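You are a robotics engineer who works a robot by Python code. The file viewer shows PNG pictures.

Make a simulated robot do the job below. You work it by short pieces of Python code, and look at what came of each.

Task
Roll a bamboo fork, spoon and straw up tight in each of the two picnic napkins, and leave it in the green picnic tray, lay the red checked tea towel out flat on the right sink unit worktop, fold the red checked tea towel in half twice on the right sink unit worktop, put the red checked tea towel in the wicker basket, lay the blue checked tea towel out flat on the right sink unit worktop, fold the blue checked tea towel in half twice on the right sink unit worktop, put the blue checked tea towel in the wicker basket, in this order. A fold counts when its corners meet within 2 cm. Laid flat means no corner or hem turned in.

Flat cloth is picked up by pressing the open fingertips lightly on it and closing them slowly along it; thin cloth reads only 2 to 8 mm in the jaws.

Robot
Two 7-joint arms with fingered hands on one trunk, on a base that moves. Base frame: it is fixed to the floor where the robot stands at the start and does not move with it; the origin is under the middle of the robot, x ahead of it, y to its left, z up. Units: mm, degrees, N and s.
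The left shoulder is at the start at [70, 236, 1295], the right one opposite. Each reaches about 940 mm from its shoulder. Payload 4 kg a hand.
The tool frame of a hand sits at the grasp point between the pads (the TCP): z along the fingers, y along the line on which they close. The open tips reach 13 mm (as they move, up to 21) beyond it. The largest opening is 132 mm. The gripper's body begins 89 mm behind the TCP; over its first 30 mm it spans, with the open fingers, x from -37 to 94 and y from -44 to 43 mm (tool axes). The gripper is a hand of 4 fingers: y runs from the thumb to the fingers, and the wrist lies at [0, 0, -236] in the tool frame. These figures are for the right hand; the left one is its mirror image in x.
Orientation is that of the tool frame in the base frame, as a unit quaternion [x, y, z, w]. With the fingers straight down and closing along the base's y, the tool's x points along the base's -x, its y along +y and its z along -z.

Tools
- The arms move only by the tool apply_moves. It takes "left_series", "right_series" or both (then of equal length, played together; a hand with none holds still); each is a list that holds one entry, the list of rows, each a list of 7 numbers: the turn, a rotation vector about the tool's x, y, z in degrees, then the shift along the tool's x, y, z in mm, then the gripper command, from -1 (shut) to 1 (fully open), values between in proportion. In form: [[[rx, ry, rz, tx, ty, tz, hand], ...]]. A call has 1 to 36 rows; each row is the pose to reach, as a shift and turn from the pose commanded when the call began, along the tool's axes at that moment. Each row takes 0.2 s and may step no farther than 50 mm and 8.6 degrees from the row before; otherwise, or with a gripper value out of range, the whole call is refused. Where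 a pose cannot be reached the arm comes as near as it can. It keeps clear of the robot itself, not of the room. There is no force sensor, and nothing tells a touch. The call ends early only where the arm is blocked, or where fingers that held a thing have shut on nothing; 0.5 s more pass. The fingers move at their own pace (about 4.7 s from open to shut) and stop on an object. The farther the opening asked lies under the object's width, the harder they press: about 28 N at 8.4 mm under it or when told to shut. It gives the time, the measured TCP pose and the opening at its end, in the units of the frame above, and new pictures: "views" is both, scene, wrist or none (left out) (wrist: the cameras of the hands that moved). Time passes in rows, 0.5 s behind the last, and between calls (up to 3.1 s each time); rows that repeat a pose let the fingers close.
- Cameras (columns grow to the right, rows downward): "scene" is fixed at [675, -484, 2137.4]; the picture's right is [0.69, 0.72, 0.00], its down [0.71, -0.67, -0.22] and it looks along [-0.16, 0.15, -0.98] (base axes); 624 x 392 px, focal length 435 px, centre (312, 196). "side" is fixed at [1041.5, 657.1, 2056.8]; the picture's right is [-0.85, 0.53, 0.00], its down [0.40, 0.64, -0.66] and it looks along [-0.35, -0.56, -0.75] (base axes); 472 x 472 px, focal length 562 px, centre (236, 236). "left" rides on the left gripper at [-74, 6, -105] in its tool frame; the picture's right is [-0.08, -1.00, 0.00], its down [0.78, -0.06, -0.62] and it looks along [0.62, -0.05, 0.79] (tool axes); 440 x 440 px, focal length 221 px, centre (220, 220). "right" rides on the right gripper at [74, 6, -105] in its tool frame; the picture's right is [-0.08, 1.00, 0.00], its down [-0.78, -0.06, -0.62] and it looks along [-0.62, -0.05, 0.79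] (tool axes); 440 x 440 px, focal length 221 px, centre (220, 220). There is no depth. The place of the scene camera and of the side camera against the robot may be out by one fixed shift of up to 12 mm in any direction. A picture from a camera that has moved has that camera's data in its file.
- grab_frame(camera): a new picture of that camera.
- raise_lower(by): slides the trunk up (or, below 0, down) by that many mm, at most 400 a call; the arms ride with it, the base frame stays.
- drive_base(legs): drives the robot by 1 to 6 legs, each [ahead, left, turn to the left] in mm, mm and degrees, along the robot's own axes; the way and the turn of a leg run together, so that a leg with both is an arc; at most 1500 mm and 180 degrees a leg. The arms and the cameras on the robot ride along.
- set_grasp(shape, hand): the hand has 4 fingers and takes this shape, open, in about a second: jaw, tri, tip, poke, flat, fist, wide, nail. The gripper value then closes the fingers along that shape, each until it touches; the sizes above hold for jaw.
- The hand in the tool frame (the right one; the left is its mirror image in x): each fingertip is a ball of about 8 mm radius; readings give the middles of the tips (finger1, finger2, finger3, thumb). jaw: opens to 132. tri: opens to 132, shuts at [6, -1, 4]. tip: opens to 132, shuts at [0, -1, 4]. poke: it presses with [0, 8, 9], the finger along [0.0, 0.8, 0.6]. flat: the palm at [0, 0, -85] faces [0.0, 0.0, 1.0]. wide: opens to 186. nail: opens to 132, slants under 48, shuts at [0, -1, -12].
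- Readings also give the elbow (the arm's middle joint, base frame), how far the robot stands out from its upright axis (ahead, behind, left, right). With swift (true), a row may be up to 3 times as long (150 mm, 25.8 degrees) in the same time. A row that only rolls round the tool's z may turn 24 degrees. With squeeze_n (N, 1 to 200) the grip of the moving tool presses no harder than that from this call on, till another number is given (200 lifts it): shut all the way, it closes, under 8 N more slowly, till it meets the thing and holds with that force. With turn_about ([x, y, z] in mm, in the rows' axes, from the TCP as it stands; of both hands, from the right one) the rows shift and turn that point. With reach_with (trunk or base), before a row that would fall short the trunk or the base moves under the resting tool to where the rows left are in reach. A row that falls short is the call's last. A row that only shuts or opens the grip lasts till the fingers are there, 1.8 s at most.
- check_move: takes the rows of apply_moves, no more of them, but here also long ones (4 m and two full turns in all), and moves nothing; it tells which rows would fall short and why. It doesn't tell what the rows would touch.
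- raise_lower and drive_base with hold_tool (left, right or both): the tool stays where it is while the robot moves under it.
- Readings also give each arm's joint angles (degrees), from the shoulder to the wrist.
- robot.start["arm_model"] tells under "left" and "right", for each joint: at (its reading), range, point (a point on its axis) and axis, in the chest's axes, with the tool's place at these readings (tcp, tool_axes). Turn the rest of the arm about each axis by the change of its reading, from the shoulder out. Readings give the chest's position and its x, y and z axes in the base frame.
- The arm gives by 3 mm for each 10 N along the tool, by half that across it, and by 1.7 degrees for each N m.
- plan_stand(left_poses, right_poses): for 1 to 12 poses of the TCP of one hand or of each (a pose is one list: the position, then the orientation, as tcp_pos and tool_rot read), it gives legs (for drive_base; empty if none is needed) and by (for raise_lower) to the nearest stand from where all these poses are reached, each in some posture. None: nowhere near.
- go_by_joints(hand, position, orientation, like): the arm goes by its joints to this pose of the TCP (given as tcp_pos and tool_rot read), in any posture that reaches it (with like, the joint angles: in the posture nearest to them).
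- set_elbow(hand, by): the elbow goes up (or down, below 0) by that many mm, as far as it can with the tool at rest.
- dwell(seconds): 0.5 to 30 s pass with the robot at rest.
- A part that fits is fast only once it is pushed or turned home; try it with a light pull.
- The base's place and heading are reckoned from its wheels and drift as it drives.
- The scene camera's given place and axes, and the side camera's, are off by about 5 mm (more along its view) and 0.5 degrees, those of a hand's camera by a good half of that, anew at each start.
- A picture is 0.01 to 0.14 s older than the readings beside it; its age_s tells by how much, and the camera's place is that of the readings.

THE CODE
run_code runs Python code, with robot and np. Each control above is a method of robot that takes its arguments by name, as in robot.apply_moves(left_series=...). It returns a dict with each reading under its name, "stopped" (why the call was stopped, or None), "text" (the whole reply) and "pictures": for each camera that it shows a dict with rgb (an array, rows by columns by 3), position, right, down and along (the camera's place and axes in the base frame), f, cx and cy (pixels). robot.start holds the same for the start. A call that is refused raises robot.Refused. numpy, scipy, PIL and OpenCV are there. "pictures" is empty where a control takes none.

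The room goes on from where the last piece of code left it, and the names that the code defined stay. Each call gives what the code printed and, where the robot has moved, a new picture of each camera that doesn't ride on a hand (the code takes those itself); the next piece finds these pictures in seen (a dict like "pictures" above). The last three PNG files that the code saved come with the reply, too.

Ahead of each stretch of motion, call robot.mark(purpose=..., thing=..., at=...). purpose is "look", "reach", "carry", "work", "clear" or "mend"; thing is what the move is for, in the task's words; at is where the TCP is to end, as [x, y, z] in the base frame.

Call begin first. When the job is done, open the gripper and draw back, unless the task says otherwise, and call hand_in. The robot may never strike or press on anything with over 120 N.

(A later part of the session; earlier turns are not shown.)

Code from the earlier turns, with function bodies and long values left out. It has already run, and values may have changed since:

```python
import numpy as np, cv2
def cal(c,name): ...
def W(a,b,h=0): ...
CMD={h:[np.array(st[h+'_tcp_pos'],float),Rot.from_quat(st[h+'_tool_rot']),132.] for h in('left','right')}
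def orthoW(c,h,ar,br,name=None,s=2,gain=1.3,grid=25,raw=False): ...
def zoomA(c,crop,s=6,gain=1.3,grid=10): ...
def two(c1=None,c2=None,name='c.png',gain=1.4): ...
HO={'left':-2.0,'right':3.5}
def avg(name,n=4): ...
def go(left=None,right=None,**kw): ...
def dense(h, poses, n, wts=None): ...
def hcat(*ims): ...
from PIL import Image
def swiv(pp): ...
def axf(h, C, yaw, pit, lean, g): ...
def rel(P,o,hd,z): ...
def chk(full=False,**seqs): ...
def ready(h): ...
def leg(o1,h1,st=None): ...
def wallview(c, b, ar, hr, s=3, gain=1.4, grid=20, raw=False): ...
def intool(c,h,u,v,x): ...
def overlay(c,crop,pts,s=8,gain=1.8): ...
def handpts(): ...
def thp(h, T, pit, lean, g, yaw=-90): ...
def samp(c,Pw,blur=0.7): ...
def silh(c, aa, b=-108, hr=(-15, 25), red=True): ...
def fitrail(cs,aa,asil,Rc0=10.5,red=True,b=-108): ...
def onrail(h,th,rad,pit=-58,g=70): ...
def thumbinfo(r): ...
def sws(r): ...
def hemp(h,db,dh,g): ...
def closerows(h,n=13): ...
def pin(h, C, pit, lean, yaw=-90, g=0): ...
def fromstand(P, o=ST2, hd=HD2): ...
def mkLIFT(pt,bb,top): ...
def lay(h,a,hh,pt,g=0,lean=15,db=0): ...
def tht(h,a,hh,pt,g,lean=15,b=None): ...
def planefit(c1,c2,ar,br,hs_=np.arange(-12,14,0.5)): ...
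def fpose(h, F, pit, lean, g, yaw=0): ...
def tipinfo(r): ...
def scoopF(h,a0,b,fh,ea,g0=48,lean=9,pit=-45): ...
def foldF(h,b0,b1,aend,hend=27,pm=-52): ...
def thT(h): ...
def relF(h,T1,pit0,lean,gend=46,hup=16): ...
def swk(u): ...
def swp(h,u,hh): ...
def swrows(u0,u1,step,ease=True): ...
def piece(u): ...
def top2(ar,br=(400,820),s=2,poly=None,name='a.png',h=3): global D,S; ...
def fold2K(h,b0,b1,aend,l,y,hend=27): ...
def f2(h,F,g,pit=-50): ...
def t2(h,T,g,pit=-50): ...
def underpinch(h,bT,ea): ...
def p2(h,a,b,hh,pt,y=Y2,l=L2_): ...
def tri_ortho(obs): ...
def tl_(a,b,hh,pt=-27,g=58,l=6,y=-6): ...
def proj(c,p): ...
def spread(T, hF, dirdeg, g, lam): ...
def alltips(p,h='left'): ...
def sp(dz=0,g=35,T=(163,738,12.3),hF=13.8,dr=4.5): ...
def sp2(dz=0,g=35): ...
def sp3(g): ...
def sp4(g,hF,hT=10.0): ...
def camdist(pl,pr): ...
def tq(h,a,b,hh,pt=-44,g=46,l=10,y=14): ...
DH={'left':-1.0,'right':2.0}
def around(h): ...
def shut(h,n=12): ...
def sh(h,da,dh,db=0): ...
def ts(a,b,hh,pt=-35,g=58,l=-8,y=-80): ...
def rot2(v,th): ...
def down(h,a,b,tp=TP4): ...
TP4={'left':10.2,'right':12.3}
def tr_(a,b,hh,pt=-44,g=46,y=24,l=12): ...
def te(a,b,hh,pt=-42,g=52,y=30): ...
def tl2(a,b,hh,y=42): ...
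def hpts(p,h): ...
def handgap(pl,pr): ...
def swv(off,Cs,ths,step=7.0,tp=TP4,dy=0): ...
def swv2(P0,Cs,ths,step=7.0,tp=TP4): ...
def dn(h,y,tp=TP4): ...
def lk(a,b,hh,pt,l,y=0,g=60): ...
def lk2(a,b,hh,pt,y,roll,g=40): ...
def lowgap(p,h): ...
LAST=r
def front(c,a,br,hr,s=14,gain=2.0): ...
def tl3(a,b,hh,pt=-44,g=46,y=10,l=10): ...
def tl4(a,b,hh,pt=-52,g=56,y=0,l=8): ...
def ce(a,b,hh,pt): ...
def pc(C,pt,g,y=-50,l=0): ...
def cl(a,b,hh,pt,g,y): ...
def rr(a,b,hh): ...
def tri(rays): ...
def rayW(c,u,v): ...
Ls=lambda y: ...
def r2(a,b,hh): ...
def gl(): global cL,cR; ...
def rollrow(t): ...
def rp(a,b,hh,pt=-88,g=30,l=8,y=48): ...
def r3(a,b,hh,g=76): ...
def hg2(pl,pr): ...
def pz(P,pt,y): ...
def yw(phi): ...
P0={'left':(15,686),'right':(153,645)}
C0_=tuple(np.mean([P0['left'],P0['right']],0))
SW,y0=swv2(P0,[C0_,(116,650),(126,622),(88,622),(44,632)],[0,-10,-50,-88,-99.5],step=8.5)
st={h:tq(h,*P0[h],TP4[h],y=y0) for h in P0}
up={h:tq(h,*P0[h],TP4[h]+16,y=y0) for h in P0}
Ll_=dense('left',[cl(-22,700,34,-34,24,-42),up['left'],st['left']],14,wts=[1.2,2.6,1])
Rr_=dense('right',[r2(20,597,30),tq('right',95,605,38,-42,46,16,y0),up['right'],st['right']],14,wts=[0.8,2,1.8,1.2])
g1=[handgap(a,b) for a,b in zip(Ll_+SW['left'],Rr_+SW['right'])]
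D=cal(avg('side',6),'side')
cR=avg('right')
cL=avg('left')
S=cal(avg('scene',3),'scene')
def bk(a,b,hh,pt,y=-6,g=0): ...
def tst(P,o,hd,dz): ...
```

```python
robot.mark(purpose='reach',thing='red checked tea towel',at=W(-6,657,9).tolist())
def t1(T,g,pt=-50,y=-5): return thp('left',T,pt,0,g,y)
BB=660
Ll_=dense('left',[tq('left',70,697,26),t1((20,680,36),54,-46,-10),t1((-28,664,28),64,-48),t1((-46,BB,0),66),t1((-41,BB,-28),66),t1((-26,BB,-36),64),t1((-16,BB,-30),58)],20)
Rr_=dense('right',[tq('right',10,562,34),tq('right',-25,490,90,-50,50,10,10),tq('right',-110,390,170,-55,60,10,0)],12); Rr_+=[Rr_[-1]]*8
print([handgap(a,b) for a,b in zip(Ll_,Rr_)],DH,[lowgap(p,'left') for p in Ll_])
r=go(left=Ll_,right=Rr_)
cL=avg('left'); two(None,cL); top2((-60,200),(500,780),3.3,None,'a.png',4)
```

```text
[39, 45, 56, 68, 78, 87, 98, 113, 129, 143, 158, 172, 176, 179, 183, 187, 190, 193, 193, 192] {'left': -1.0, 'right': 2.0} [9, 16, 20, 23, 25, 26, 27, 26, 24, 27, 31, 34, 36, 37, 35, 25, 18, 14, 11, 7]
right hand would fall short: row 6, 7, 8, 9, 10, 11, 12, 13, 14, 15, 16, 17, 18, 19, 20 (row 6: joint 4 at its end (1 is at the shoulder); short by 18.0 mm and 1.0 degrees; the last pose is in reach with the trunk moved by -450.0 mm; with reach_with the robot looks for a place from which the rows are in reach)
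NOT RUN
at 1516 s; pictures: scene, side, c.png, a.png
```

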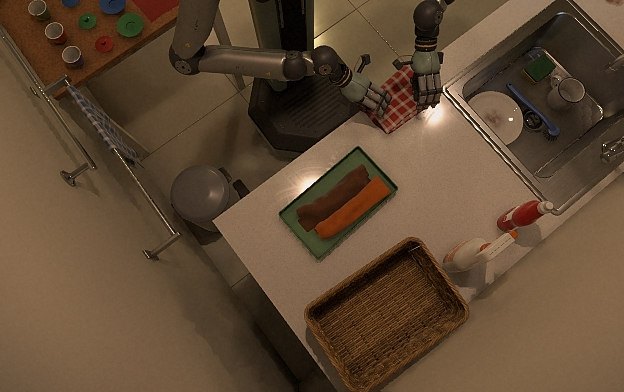

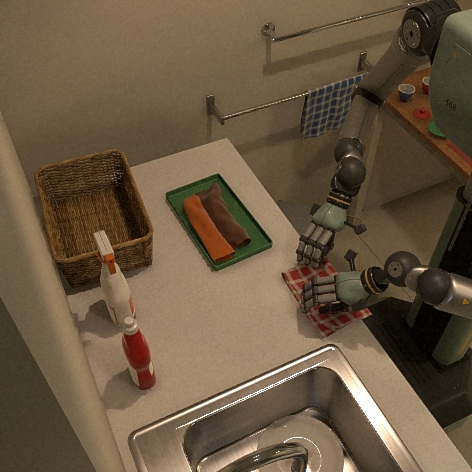

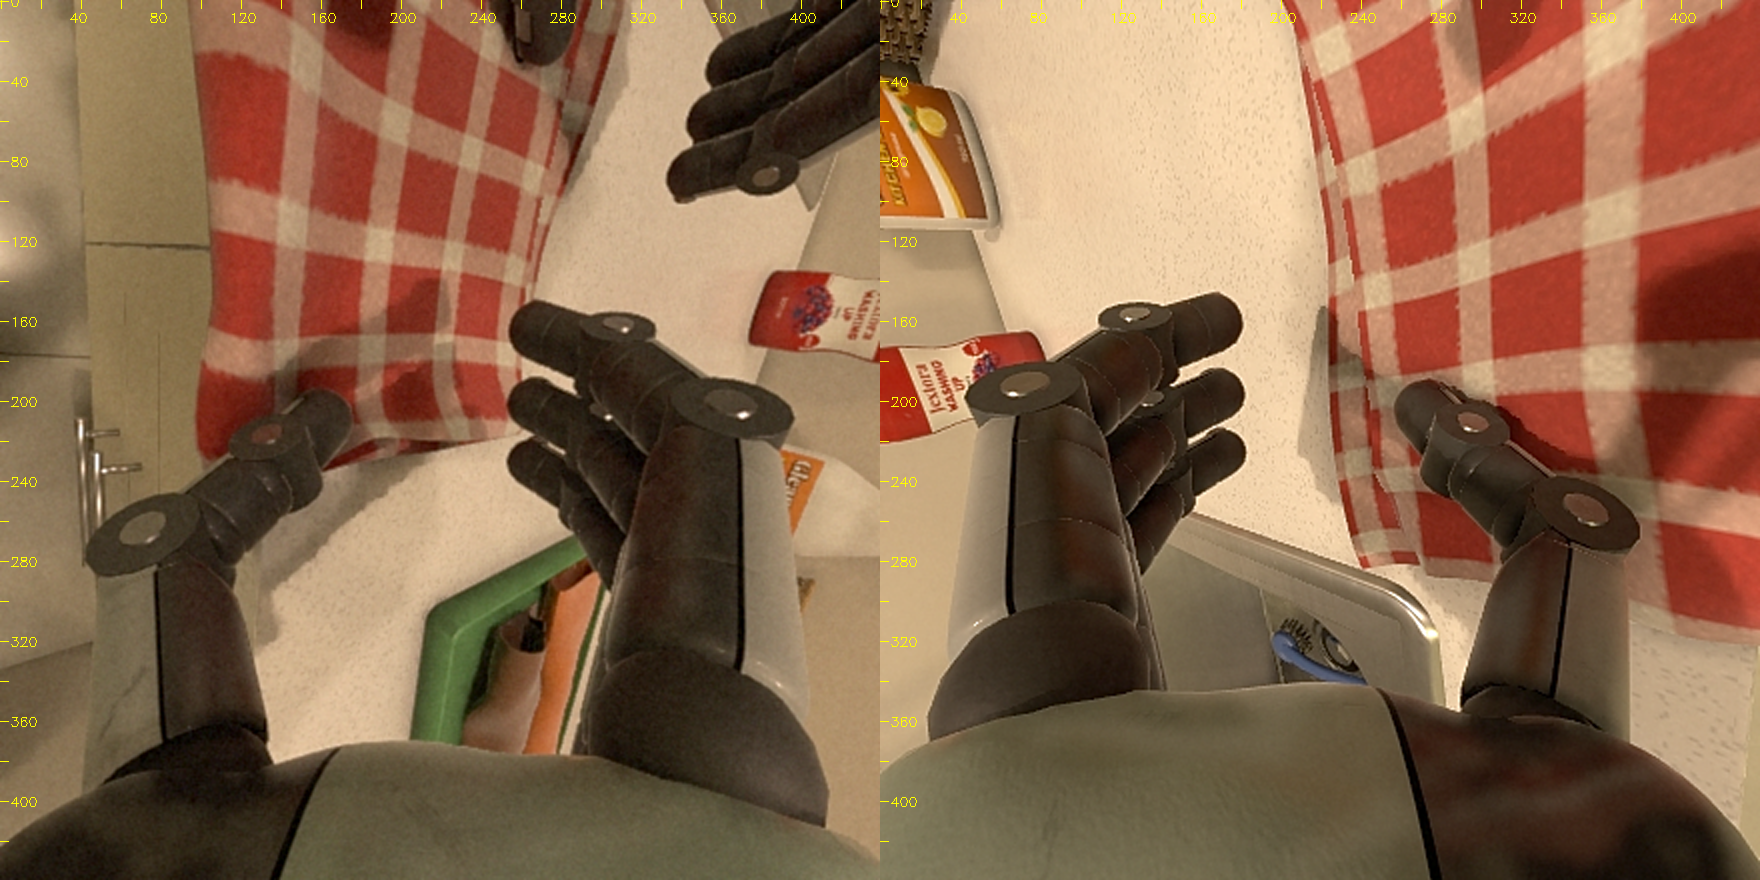

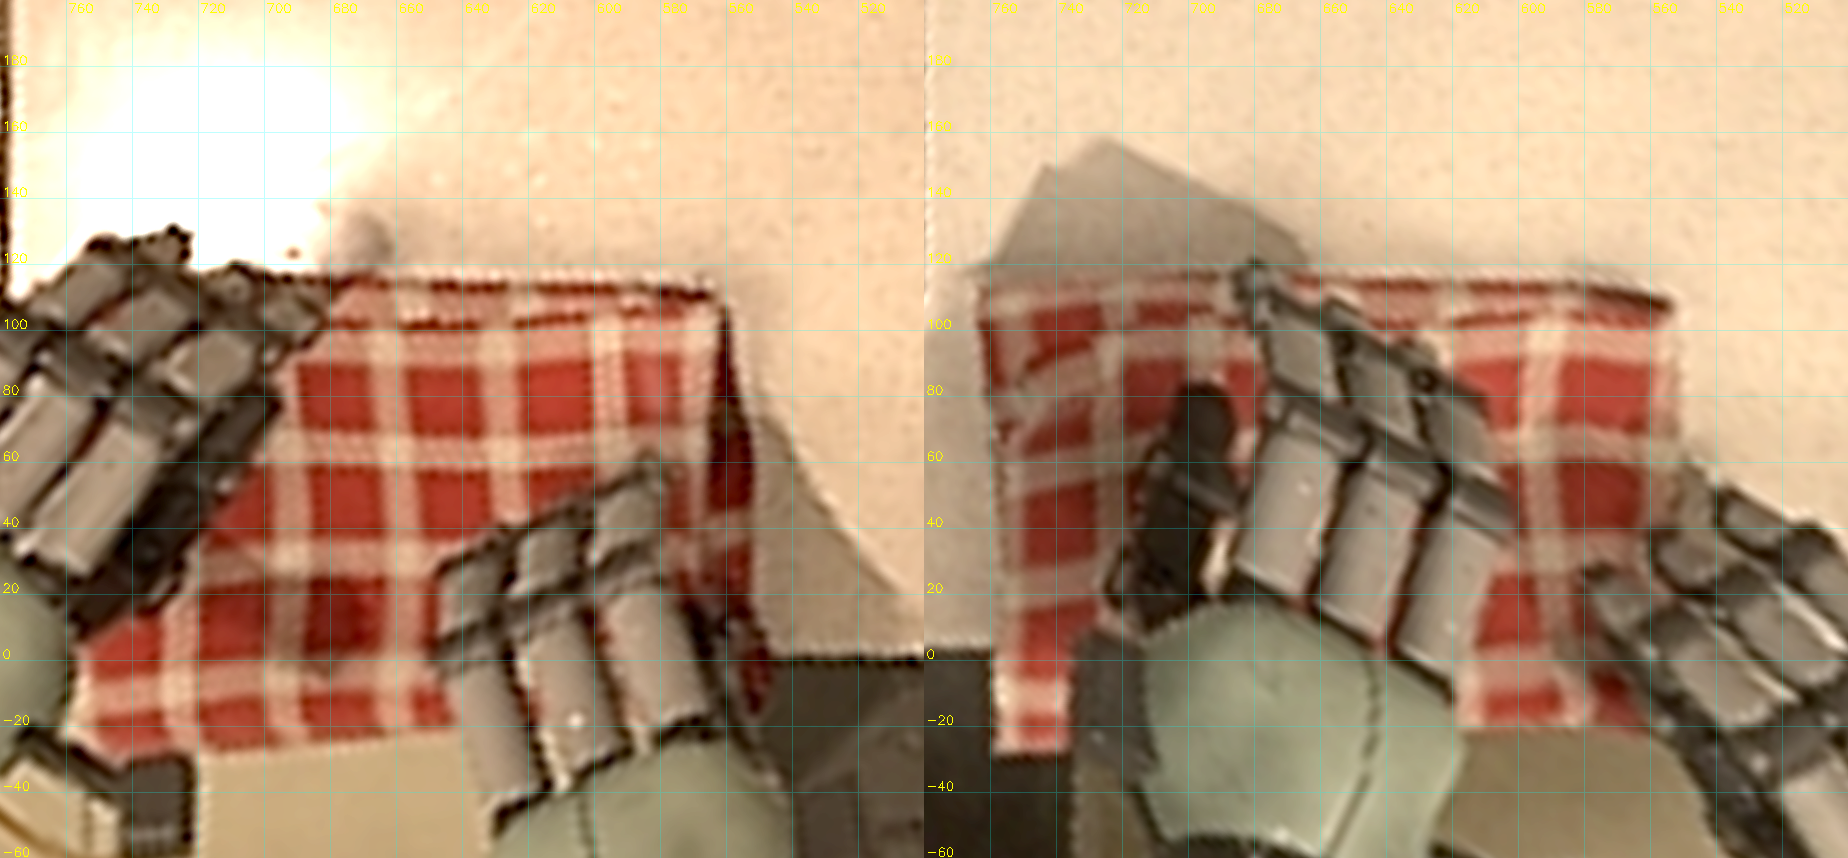

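```python
Rr_=dense('right',[tq('right',12,562,36),tq('right',20,490,75,-58,54,10,10),tq('right',20,400,105,-72,66,10,0)],12); Rr_+=[Rr_[-1]]*8
print([handgap(a,b) for a,b in zip(Ll_,Rr_)])
r=go(left=Ll_,right=Rr_)
cL=avg('left'); Image.fromarray(zoomA(cL,(60,0,380,440),2.4 if False else 2,1.6,20)).save('c.png'); top2((-60,160),(520,790),3.3,None,'a.png',4)
```

```text
[38, 36, 39, 43, 48, 53, 58, 66, 74, 83, 92, 104, 110, 115, 122, 128, 131, 133, 132, 130]
left W [  4.6 658.1   3.5] err [-1.3 -0.   1.1] rot err [ 0.1 -0.2 -0.1] gap 58.7 jaw
   tips [[-23.4, 36.8, 4.6], [0.2, 36.9, 5.2], [22.3, 37.4, 5.4], [-0.3, -38.9, 3.0]] tip h [ 28.8  28.4  28.6 -28.2]
   q [-17.8, 9.9, -53.4, 115.9, 57.5, -37.6, -13.7] elbow [3.9, 377.0, 1066.1]
right W [ 29.7 400.2 147.1] err [ 0.1  0.9 -0. ] rot err [ 0.1 -0.2  0.1] gap 64.5 jaw
   tips [[22.9, 40.1, 5.3], [-0.3, 39.8, 4.3], [-23.8, 40.9, 5.8], [-0.7, -41.7, 3.4]] tip h [184.8 183.6 182.9 106.4]
   q [-34.1, 51.3, -27.6, 138.1, 34.4, -22.5, 24.2] elbow [-101.0, -384.0, 1196.1]
t 1523.0 chest [-8.1, 104.8, 1401.0] stopped None
at 1523 s; pictures: scene, side, c.png, a.png
```

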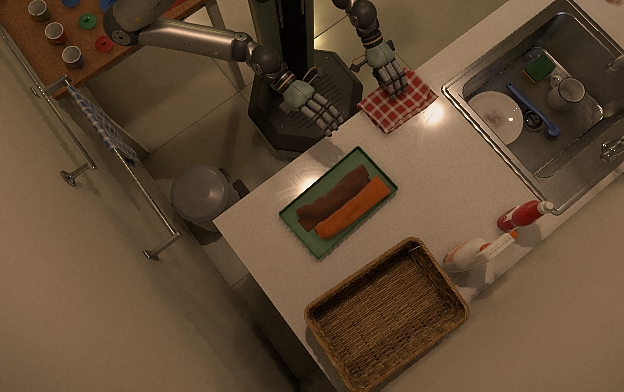

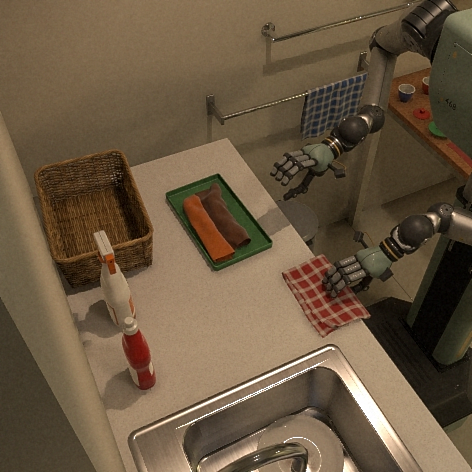

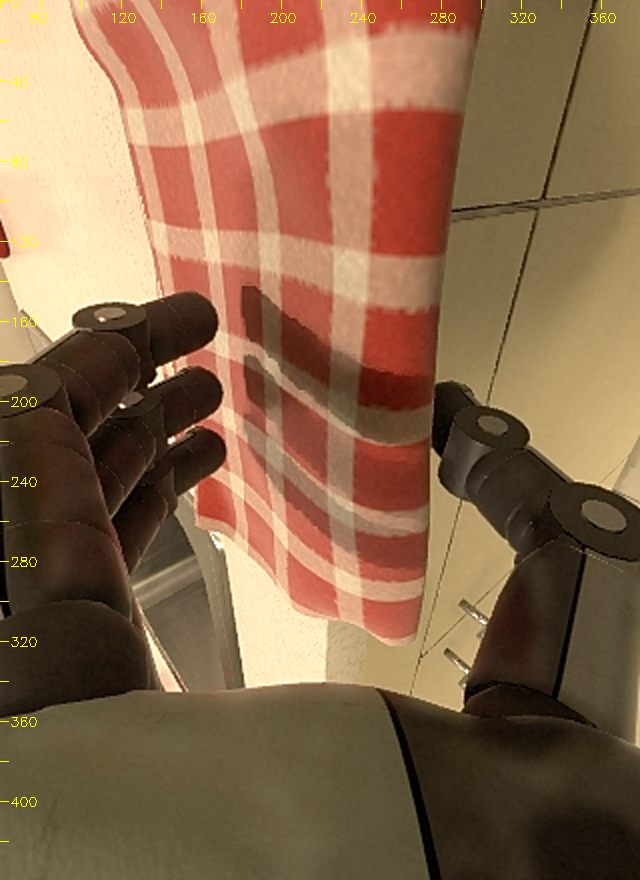

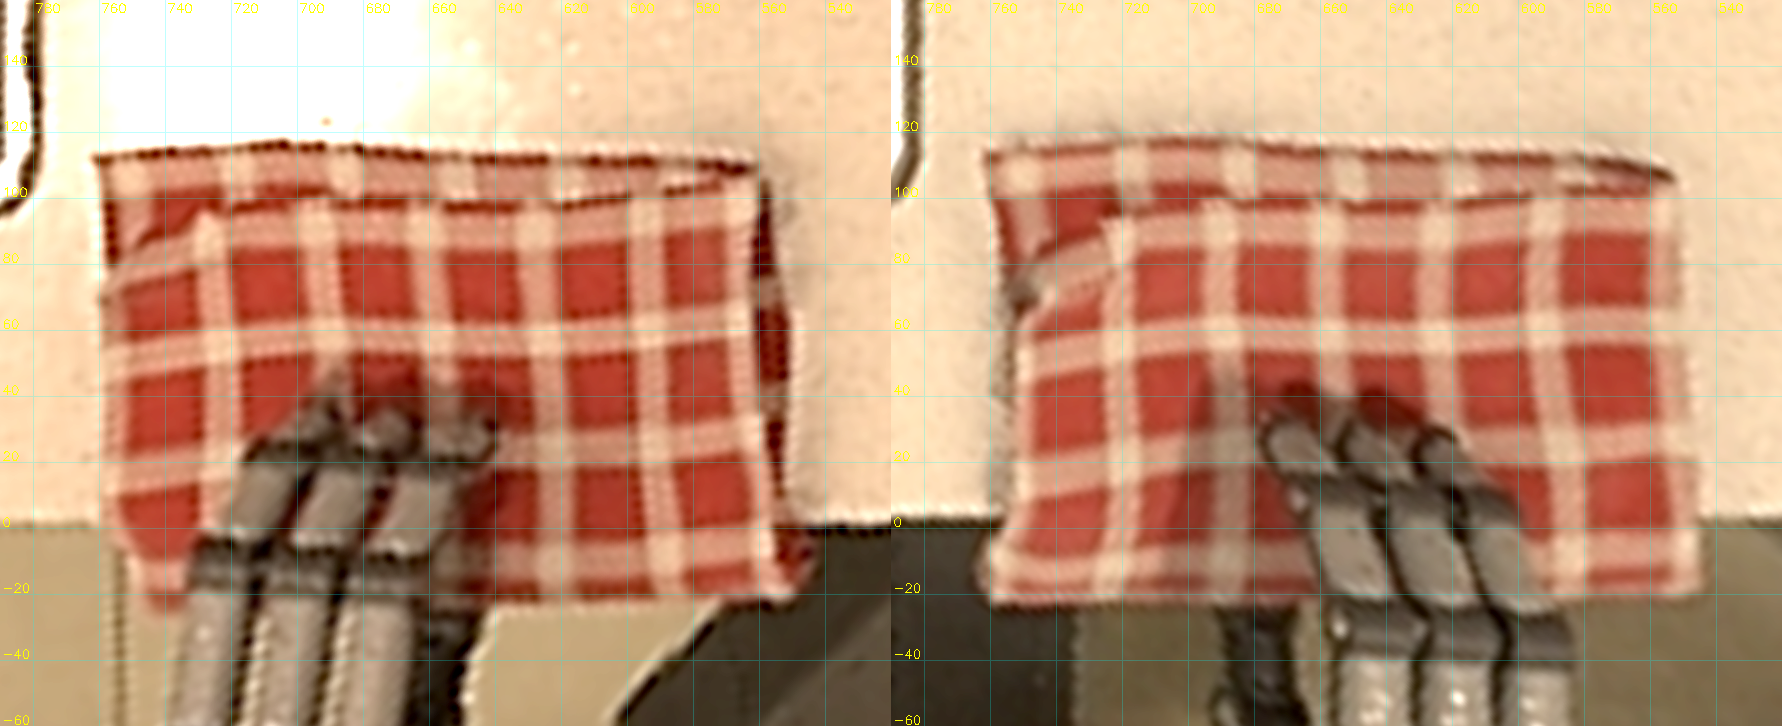

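```python
def shut1(b,n=12):
    g0=CMD['left'][2]; T0=np.array(alltips(CMD['left'])[3]); out=[]
    for t in np.linspace(0,1,n+1)[1:]: out.append(t1((T0[0]+(-11.5-T0[0])*min(1,1.6*t),b,T0[2]+(1-T0[2])*t),g0*(1-t)))
    return out+[out[-1]]*3
r=go(left=shut1(BB),squeeze_n=14)
robot.mark(purpose='carry',thing='red checked tea towel',at=W(470,220,62).tolist())
rows=dense('left',[bk(8,BB,35,-50,-5),bk(48,BB,90,-50,-5),bk(88,BB,140,-50,-5),bk(110,BB-10,190,-50,-6)],12)
r=go(left=rows)
cL=avg('left'); cR=avg('right'); two(cR,cL)
```

```text
left W [ -9.5 659.4  12.6] err [-1.4 -0.3  1.4] rot err [-0.  -0.2 -0.1] gap 4.8 jaw
   tips [[-22.6, 5.1, 4.3], [-0.1, 11.5, 5.7], [23.1, 7.4, 4.0], [-0.4, -7.7, 1.6]] tip h [13.8 17.8 15.6  5.7]
   q [-19.2, 10.5, -55.1, 118.4, 60.2, -36.8, -16.1] elbow [-4.0, 381.0, 1068.0]
t 1526.5 chest [-8.4, 104.7, 1400.9] stopped None
left hand would fall short: row 9, 10, 11, 12 (row 9: the arm would meet the robot's body; short by 10.0 mm and 0.0 degrees; another posture of the arm reaches the last pose; with reach_with the robot looks for a place from which the rows are in reach)
NOT RUN
at 1526 s; pictures: scene, side, c.png
```

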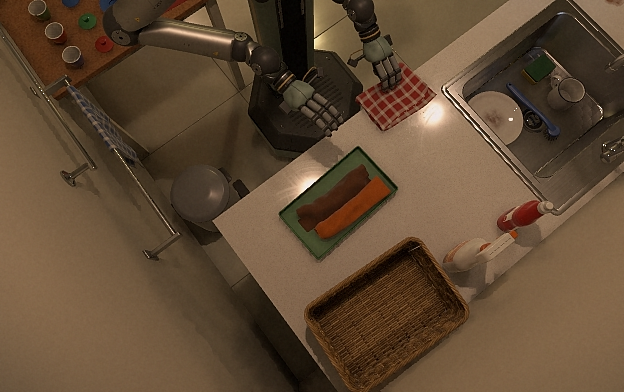

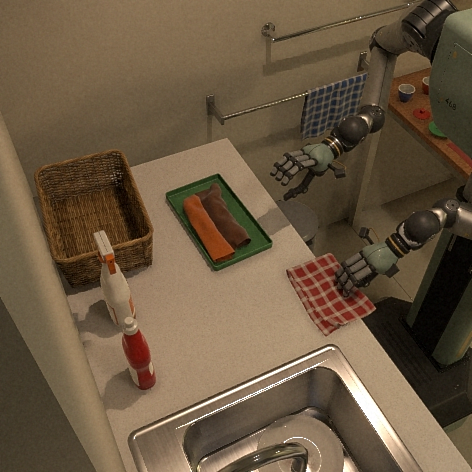

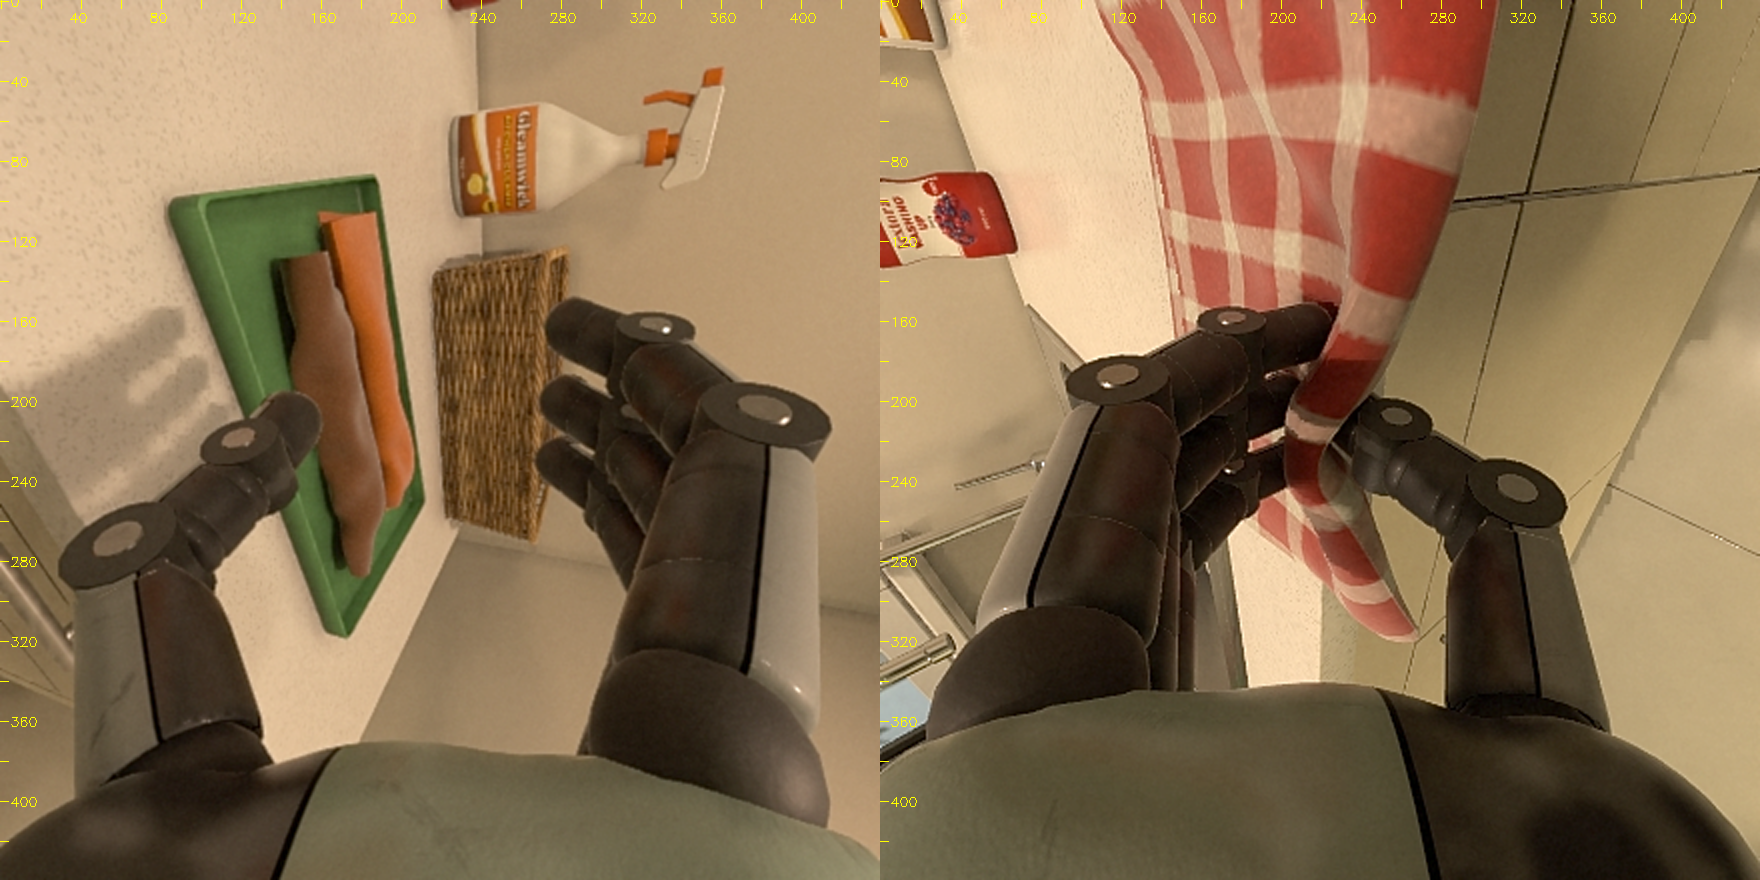

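```python
for yy,db,ln in((-10,15,8),(-16,25,12),(-22,40,15)):
    def bl(a,t,hh): return axf('left',(a,BB+db*t,hh-HO['left']),-5+(yy+5)*t,-50,ln*t,0)
    rows=dense('left',[bl(8,0.1,35),bl(48,0.35,90),bl(88,0.65,140),bl(115,1,190)],12); c_=chk(left=rows); print(yy,c_[:100])
    if c_=='OK': break
r=go(left=rows)
cL=avg('left'); cR=avg('right'); two(cR,cL)
```

```text
-10 OK
left W [111.3 676.  194.4] err [-1.  -0.1  0.8] rot err [-0.1  0.1 -0.1] gap 0.0 jaw
   tips [[-23.1, 0.6, 3.1], [-0.4, 12.0, 5.0], [22.7, 0.7, 1.6], [-0.1, -5.7, 1.8]] tip h [195.  200.5 191.9 188.9]
   q [12.9, 11.0, -50.0, 131.8, 82.5, -79.7, -43.7] elbow [189.1, 364.1, 1068.9]
t 1529.5 chest [-7.3, 104.7, 1401.1] stopped None
at 1530 s; pictures: scene, side, c.png
```

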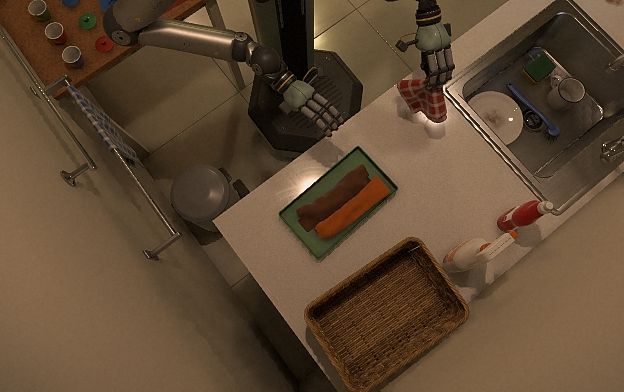

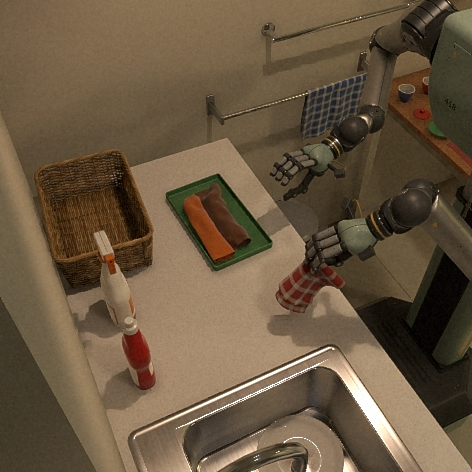

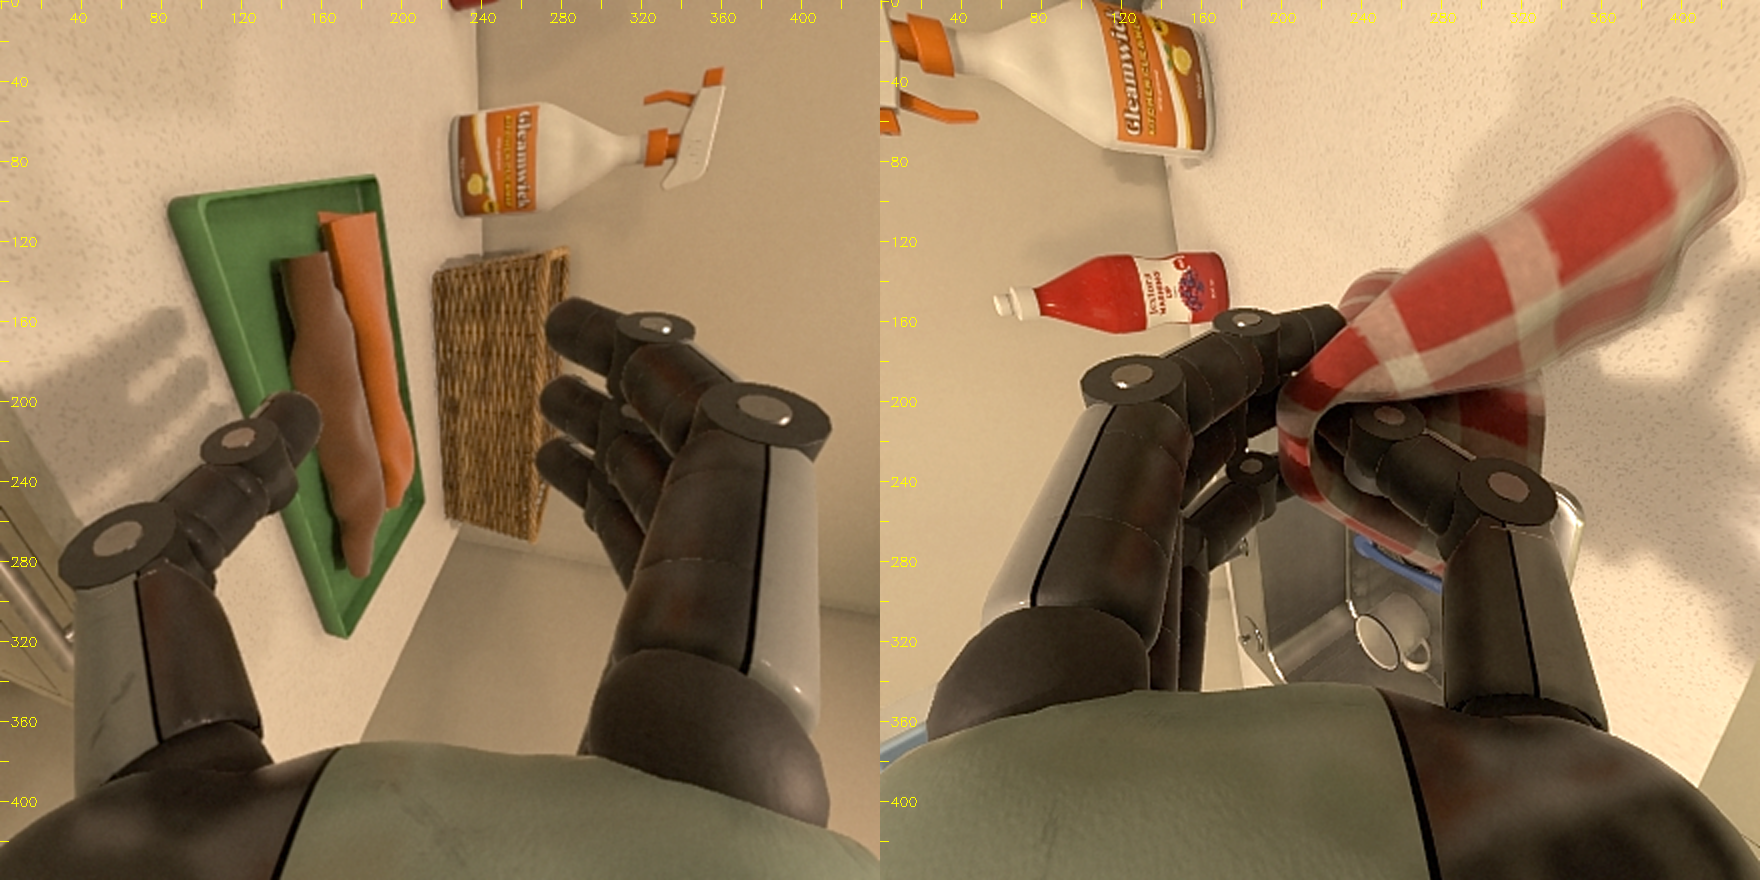

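```python
S=cal(avg('scene',3),'scene'); D=cal(avg('side',3),'side')
Image.fromarray(hcat(zoomA(S,(375,45,475,145),9,1.8,10),zoomA(D,(255,225,355,325),9,1.8,10))).save('a.png')
Image.fromarray(zoomA(avg('left'),(180,20,440,340),3,1.9,20)).save('g.png')
tipinfo(LAST)
```

```text
left [[107.6, 652.9, 195.0], [122.4, 672.9, 200.5], [119.2, 697.2, 191.9], [109.0, 676.0, 188.9]] gap 0.0 
    tool [[-23.1, 0.6, 3.1], [-0.4, 12.0, 5.0], [22.7, 0.7, 1.6], [-0.1, -5.7, 1.8]] err [-1.  -0.1  0.8]
right [[43.3, 423.3, 184.7], [46.0, 400.3, 183.5], [51.6, 377.4, 182.8], [19.9, 399.8, 106.3]] gap 64.5 
    tool [[22.9, 40.1, 5.3], [-0.3, 39.8, 4.3], [-23.8, 40.9, 5.8], [-0.7, -41.7, 3.4]] err [ 0.   0.6 -0.1]
at 1532 s; pictures: a.png, g.png
```

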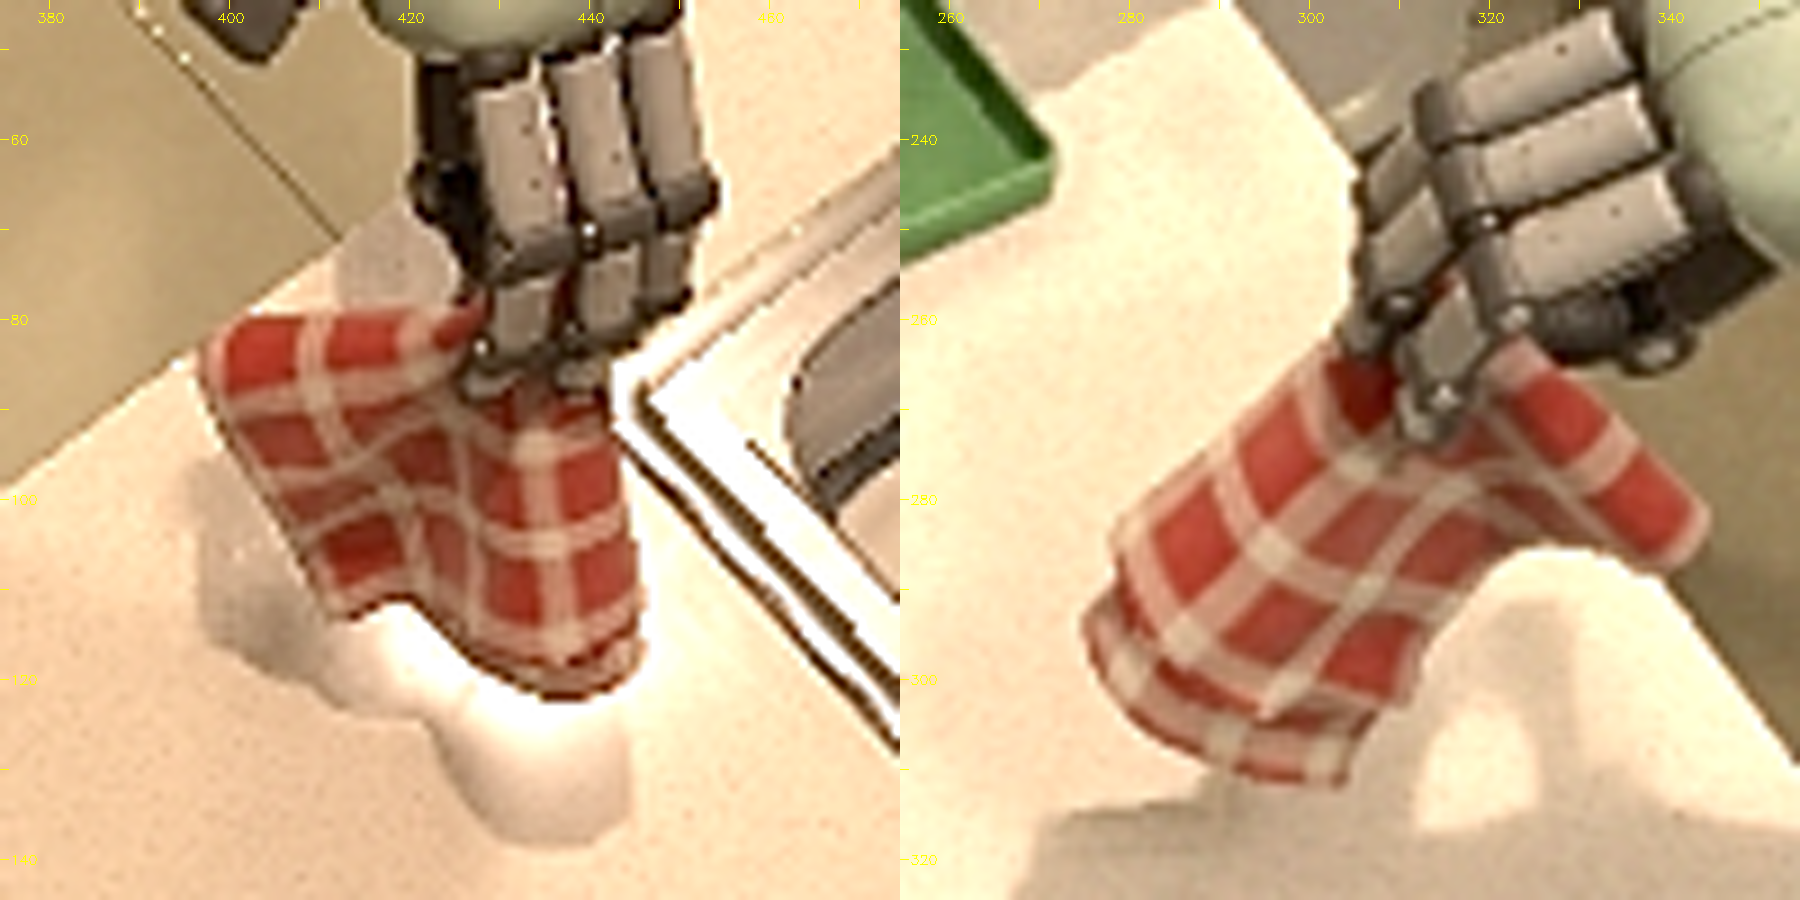

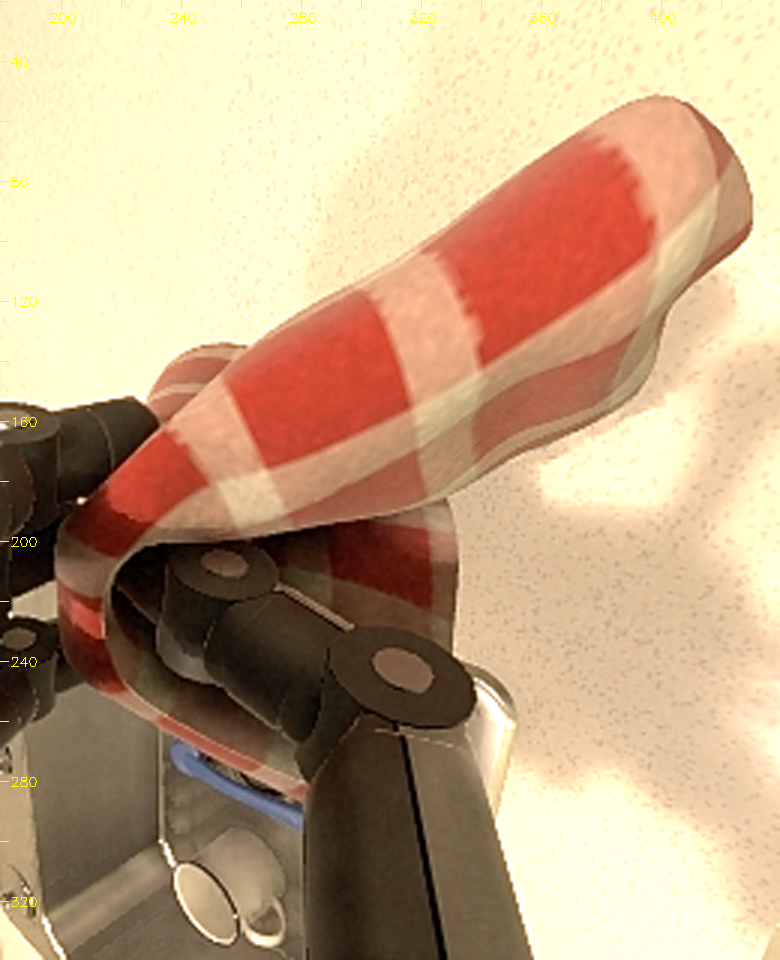

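```python
robot.mark(purpose='mend',thing='red checked tea towel',at=W(-10,655,10).tolist())
def bq(a,b,hh,pt,y=-8,l=6,g=0): return axf('left',(a,b,hh-HO['left']),y,pt,l,g)
for p0 in(-25,-32,-40):
    A_=dense('left',[bq(190,665,195,(p0-50)/2),bq(262,655,178,p0)],8); sv=list(CMD['left']); CMD['left']=list(A_[-1])
    B_=dense('left',[bq(240,655,152,p0),bq(195,655,122,p0),bq(140,655,88,p0)],9); CMD['left']=sv
    c_=chk(left=A_+B_); print(p0,c_[:150])
    if c_=='OK': break
if c_=='OK':
    r=go(left=A_+B_)
    S=cal(avg('scene',2),'scene'); D=cal(avg('side',2),'side')
    Image.fromarray(hcat(zoomA(S,(375,65,485,175),8,1.8,10),zoomA(D,(240,235,350,345),8,1.8,10))).save('a.png'); two()
```

```text
-25 OK
left W [138.1 655.4  92.7] err [-1.  -0.2  0.2] rot err [-0.  -0.1 -0. ] gap 0.0 jaw
   tips [[-23.1, 0.6, 3.1], [-0.4, 12.0, 5.0], [22.5, 0.8, 2.4], [-0.1, -5.7, 1.8]] tip h [92.4 93.3 88.7 88.7]
   q [20.5, 6.1, -46.1, 107.0, 66.4, -98.5, -25.8] elbow [231.0, 330.1, 1084.1]
t 1535.6 chest [-6.9, 104.9, 1401.6] stopped None
at 1536 s; pictures: scene, side, a.png, c.png
```

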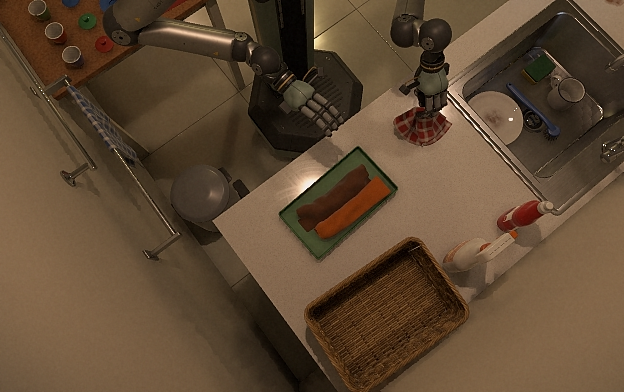

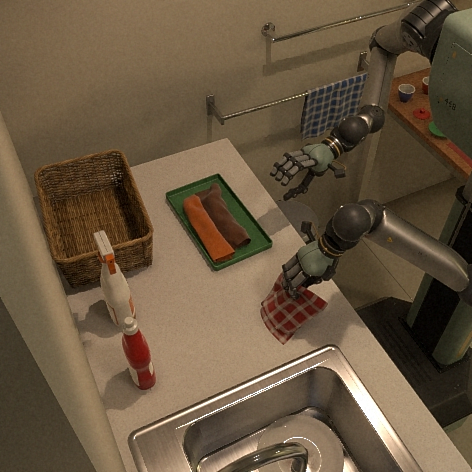

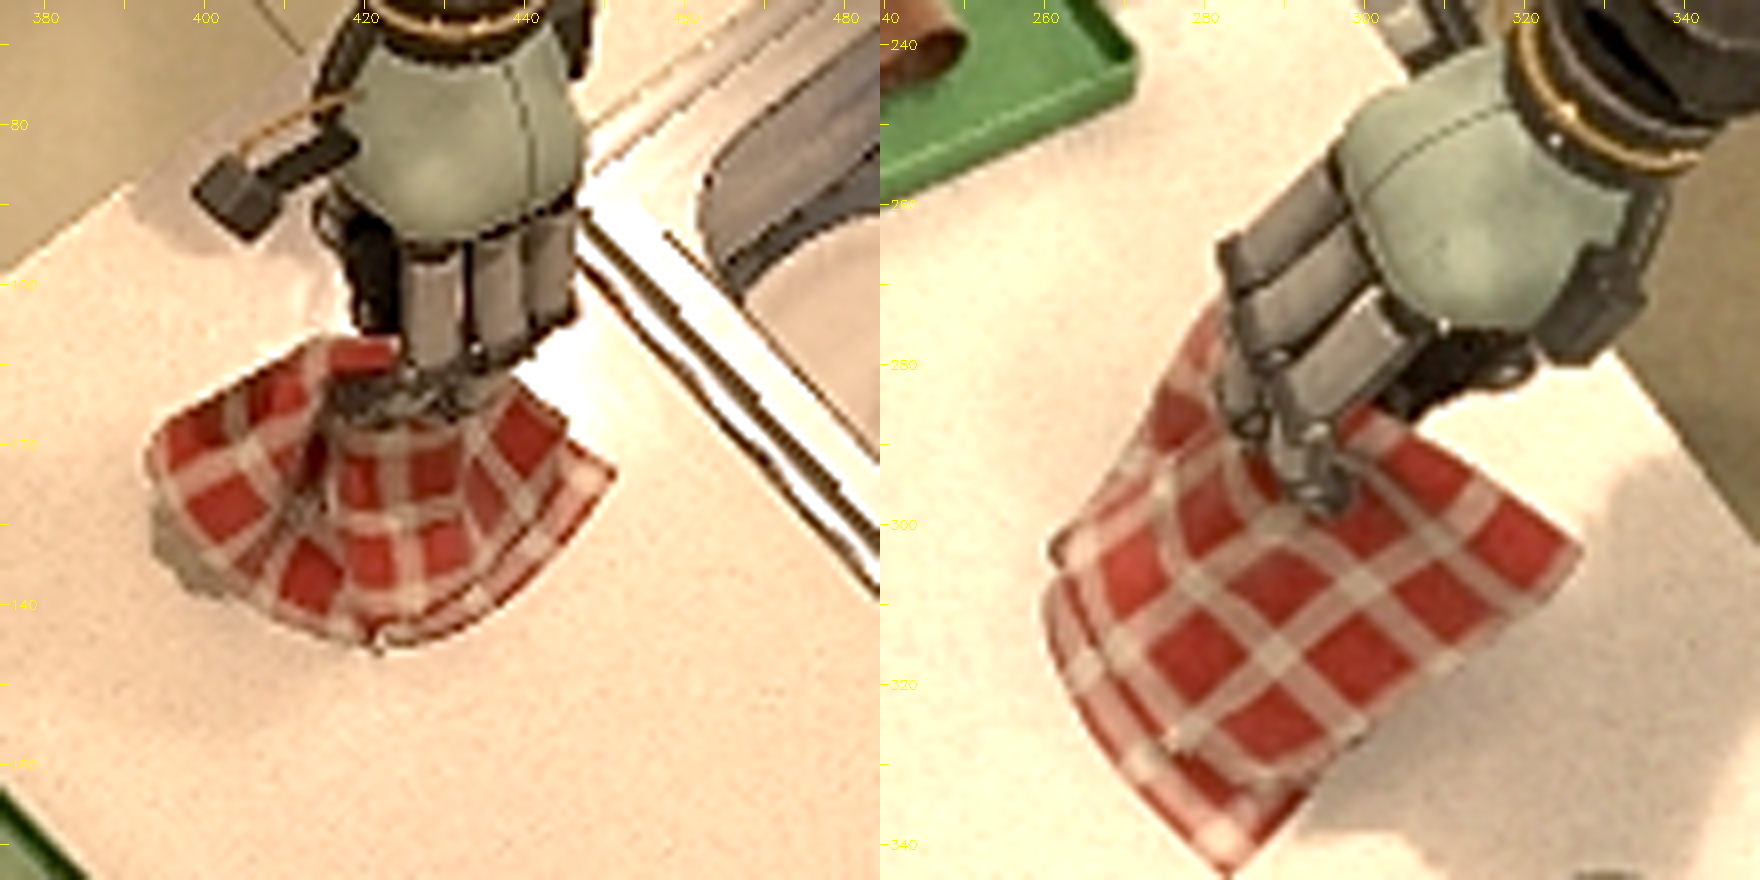

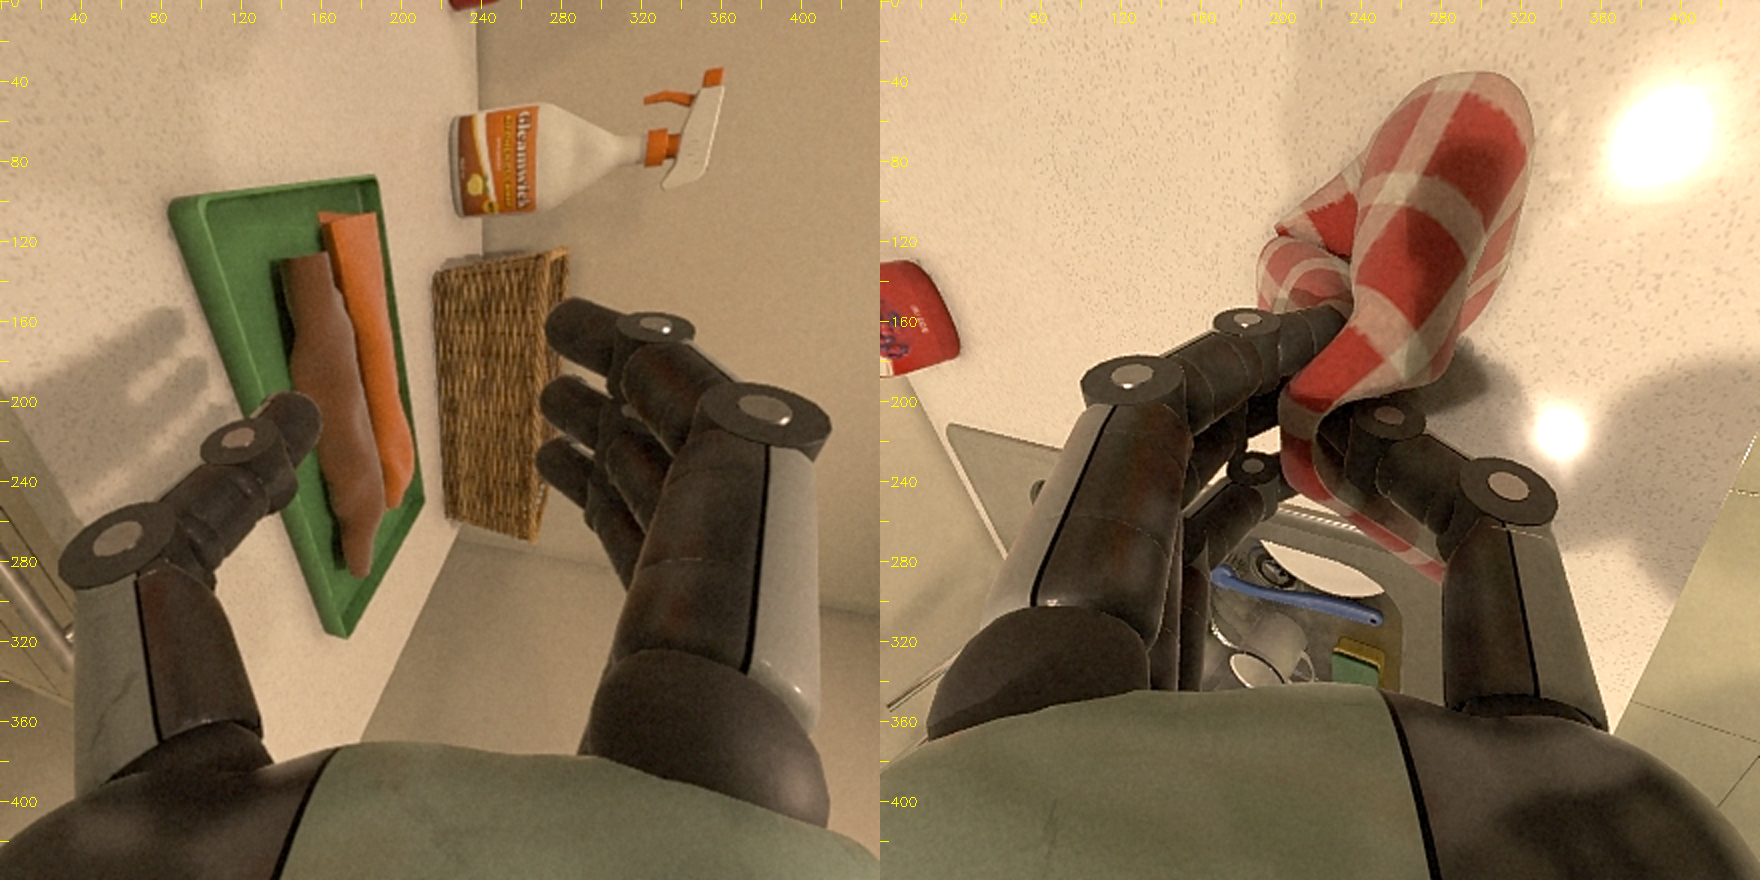

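```python
for y_,l_ in((-8,6),(-12,10),(-16,14)):
    rows=dense('left',[bq(98,656,56,-30,(y_-8)/2,(l_+6)/2),bq(52,658,30,-40,y_,l_),bq(12,660,17,-48,y_,l_),bq(-9,660,11,-50,y_,l_)],13); c_=chk(left=rows); print(y_,c_[:150])
    if c_=='OK': break
if c_=='OK':
    r=go(left=rows); top2((-60,160),(520,790),3.3,None,'a.png',4); two()
```

```text
-8 OK
left W [-13.4 661.3  17.1] err [-1.7  0.4  2.5] rot err [-0.3  0.1 -0.3] gap 0.0 jaw
   tips [[-22.6, 1.4, 3.3], [-0.4, 12.0, 5.0], [22.5, 0.8, 2.4], [-0.1, -5.7, 1.8]] tip h [17.7 23.2 14.6 11.6]
   q [-33.7, 3.9, -34.7, 123.8, 28.6, -36.5, -14.6] elbow [-82.1, 358.0, 1098.1]
t 1538.7 chest [-9.0, 104.8, 1401.6] stopped None
at 1539 s; pictures: scene, side, a.png, c.png
```

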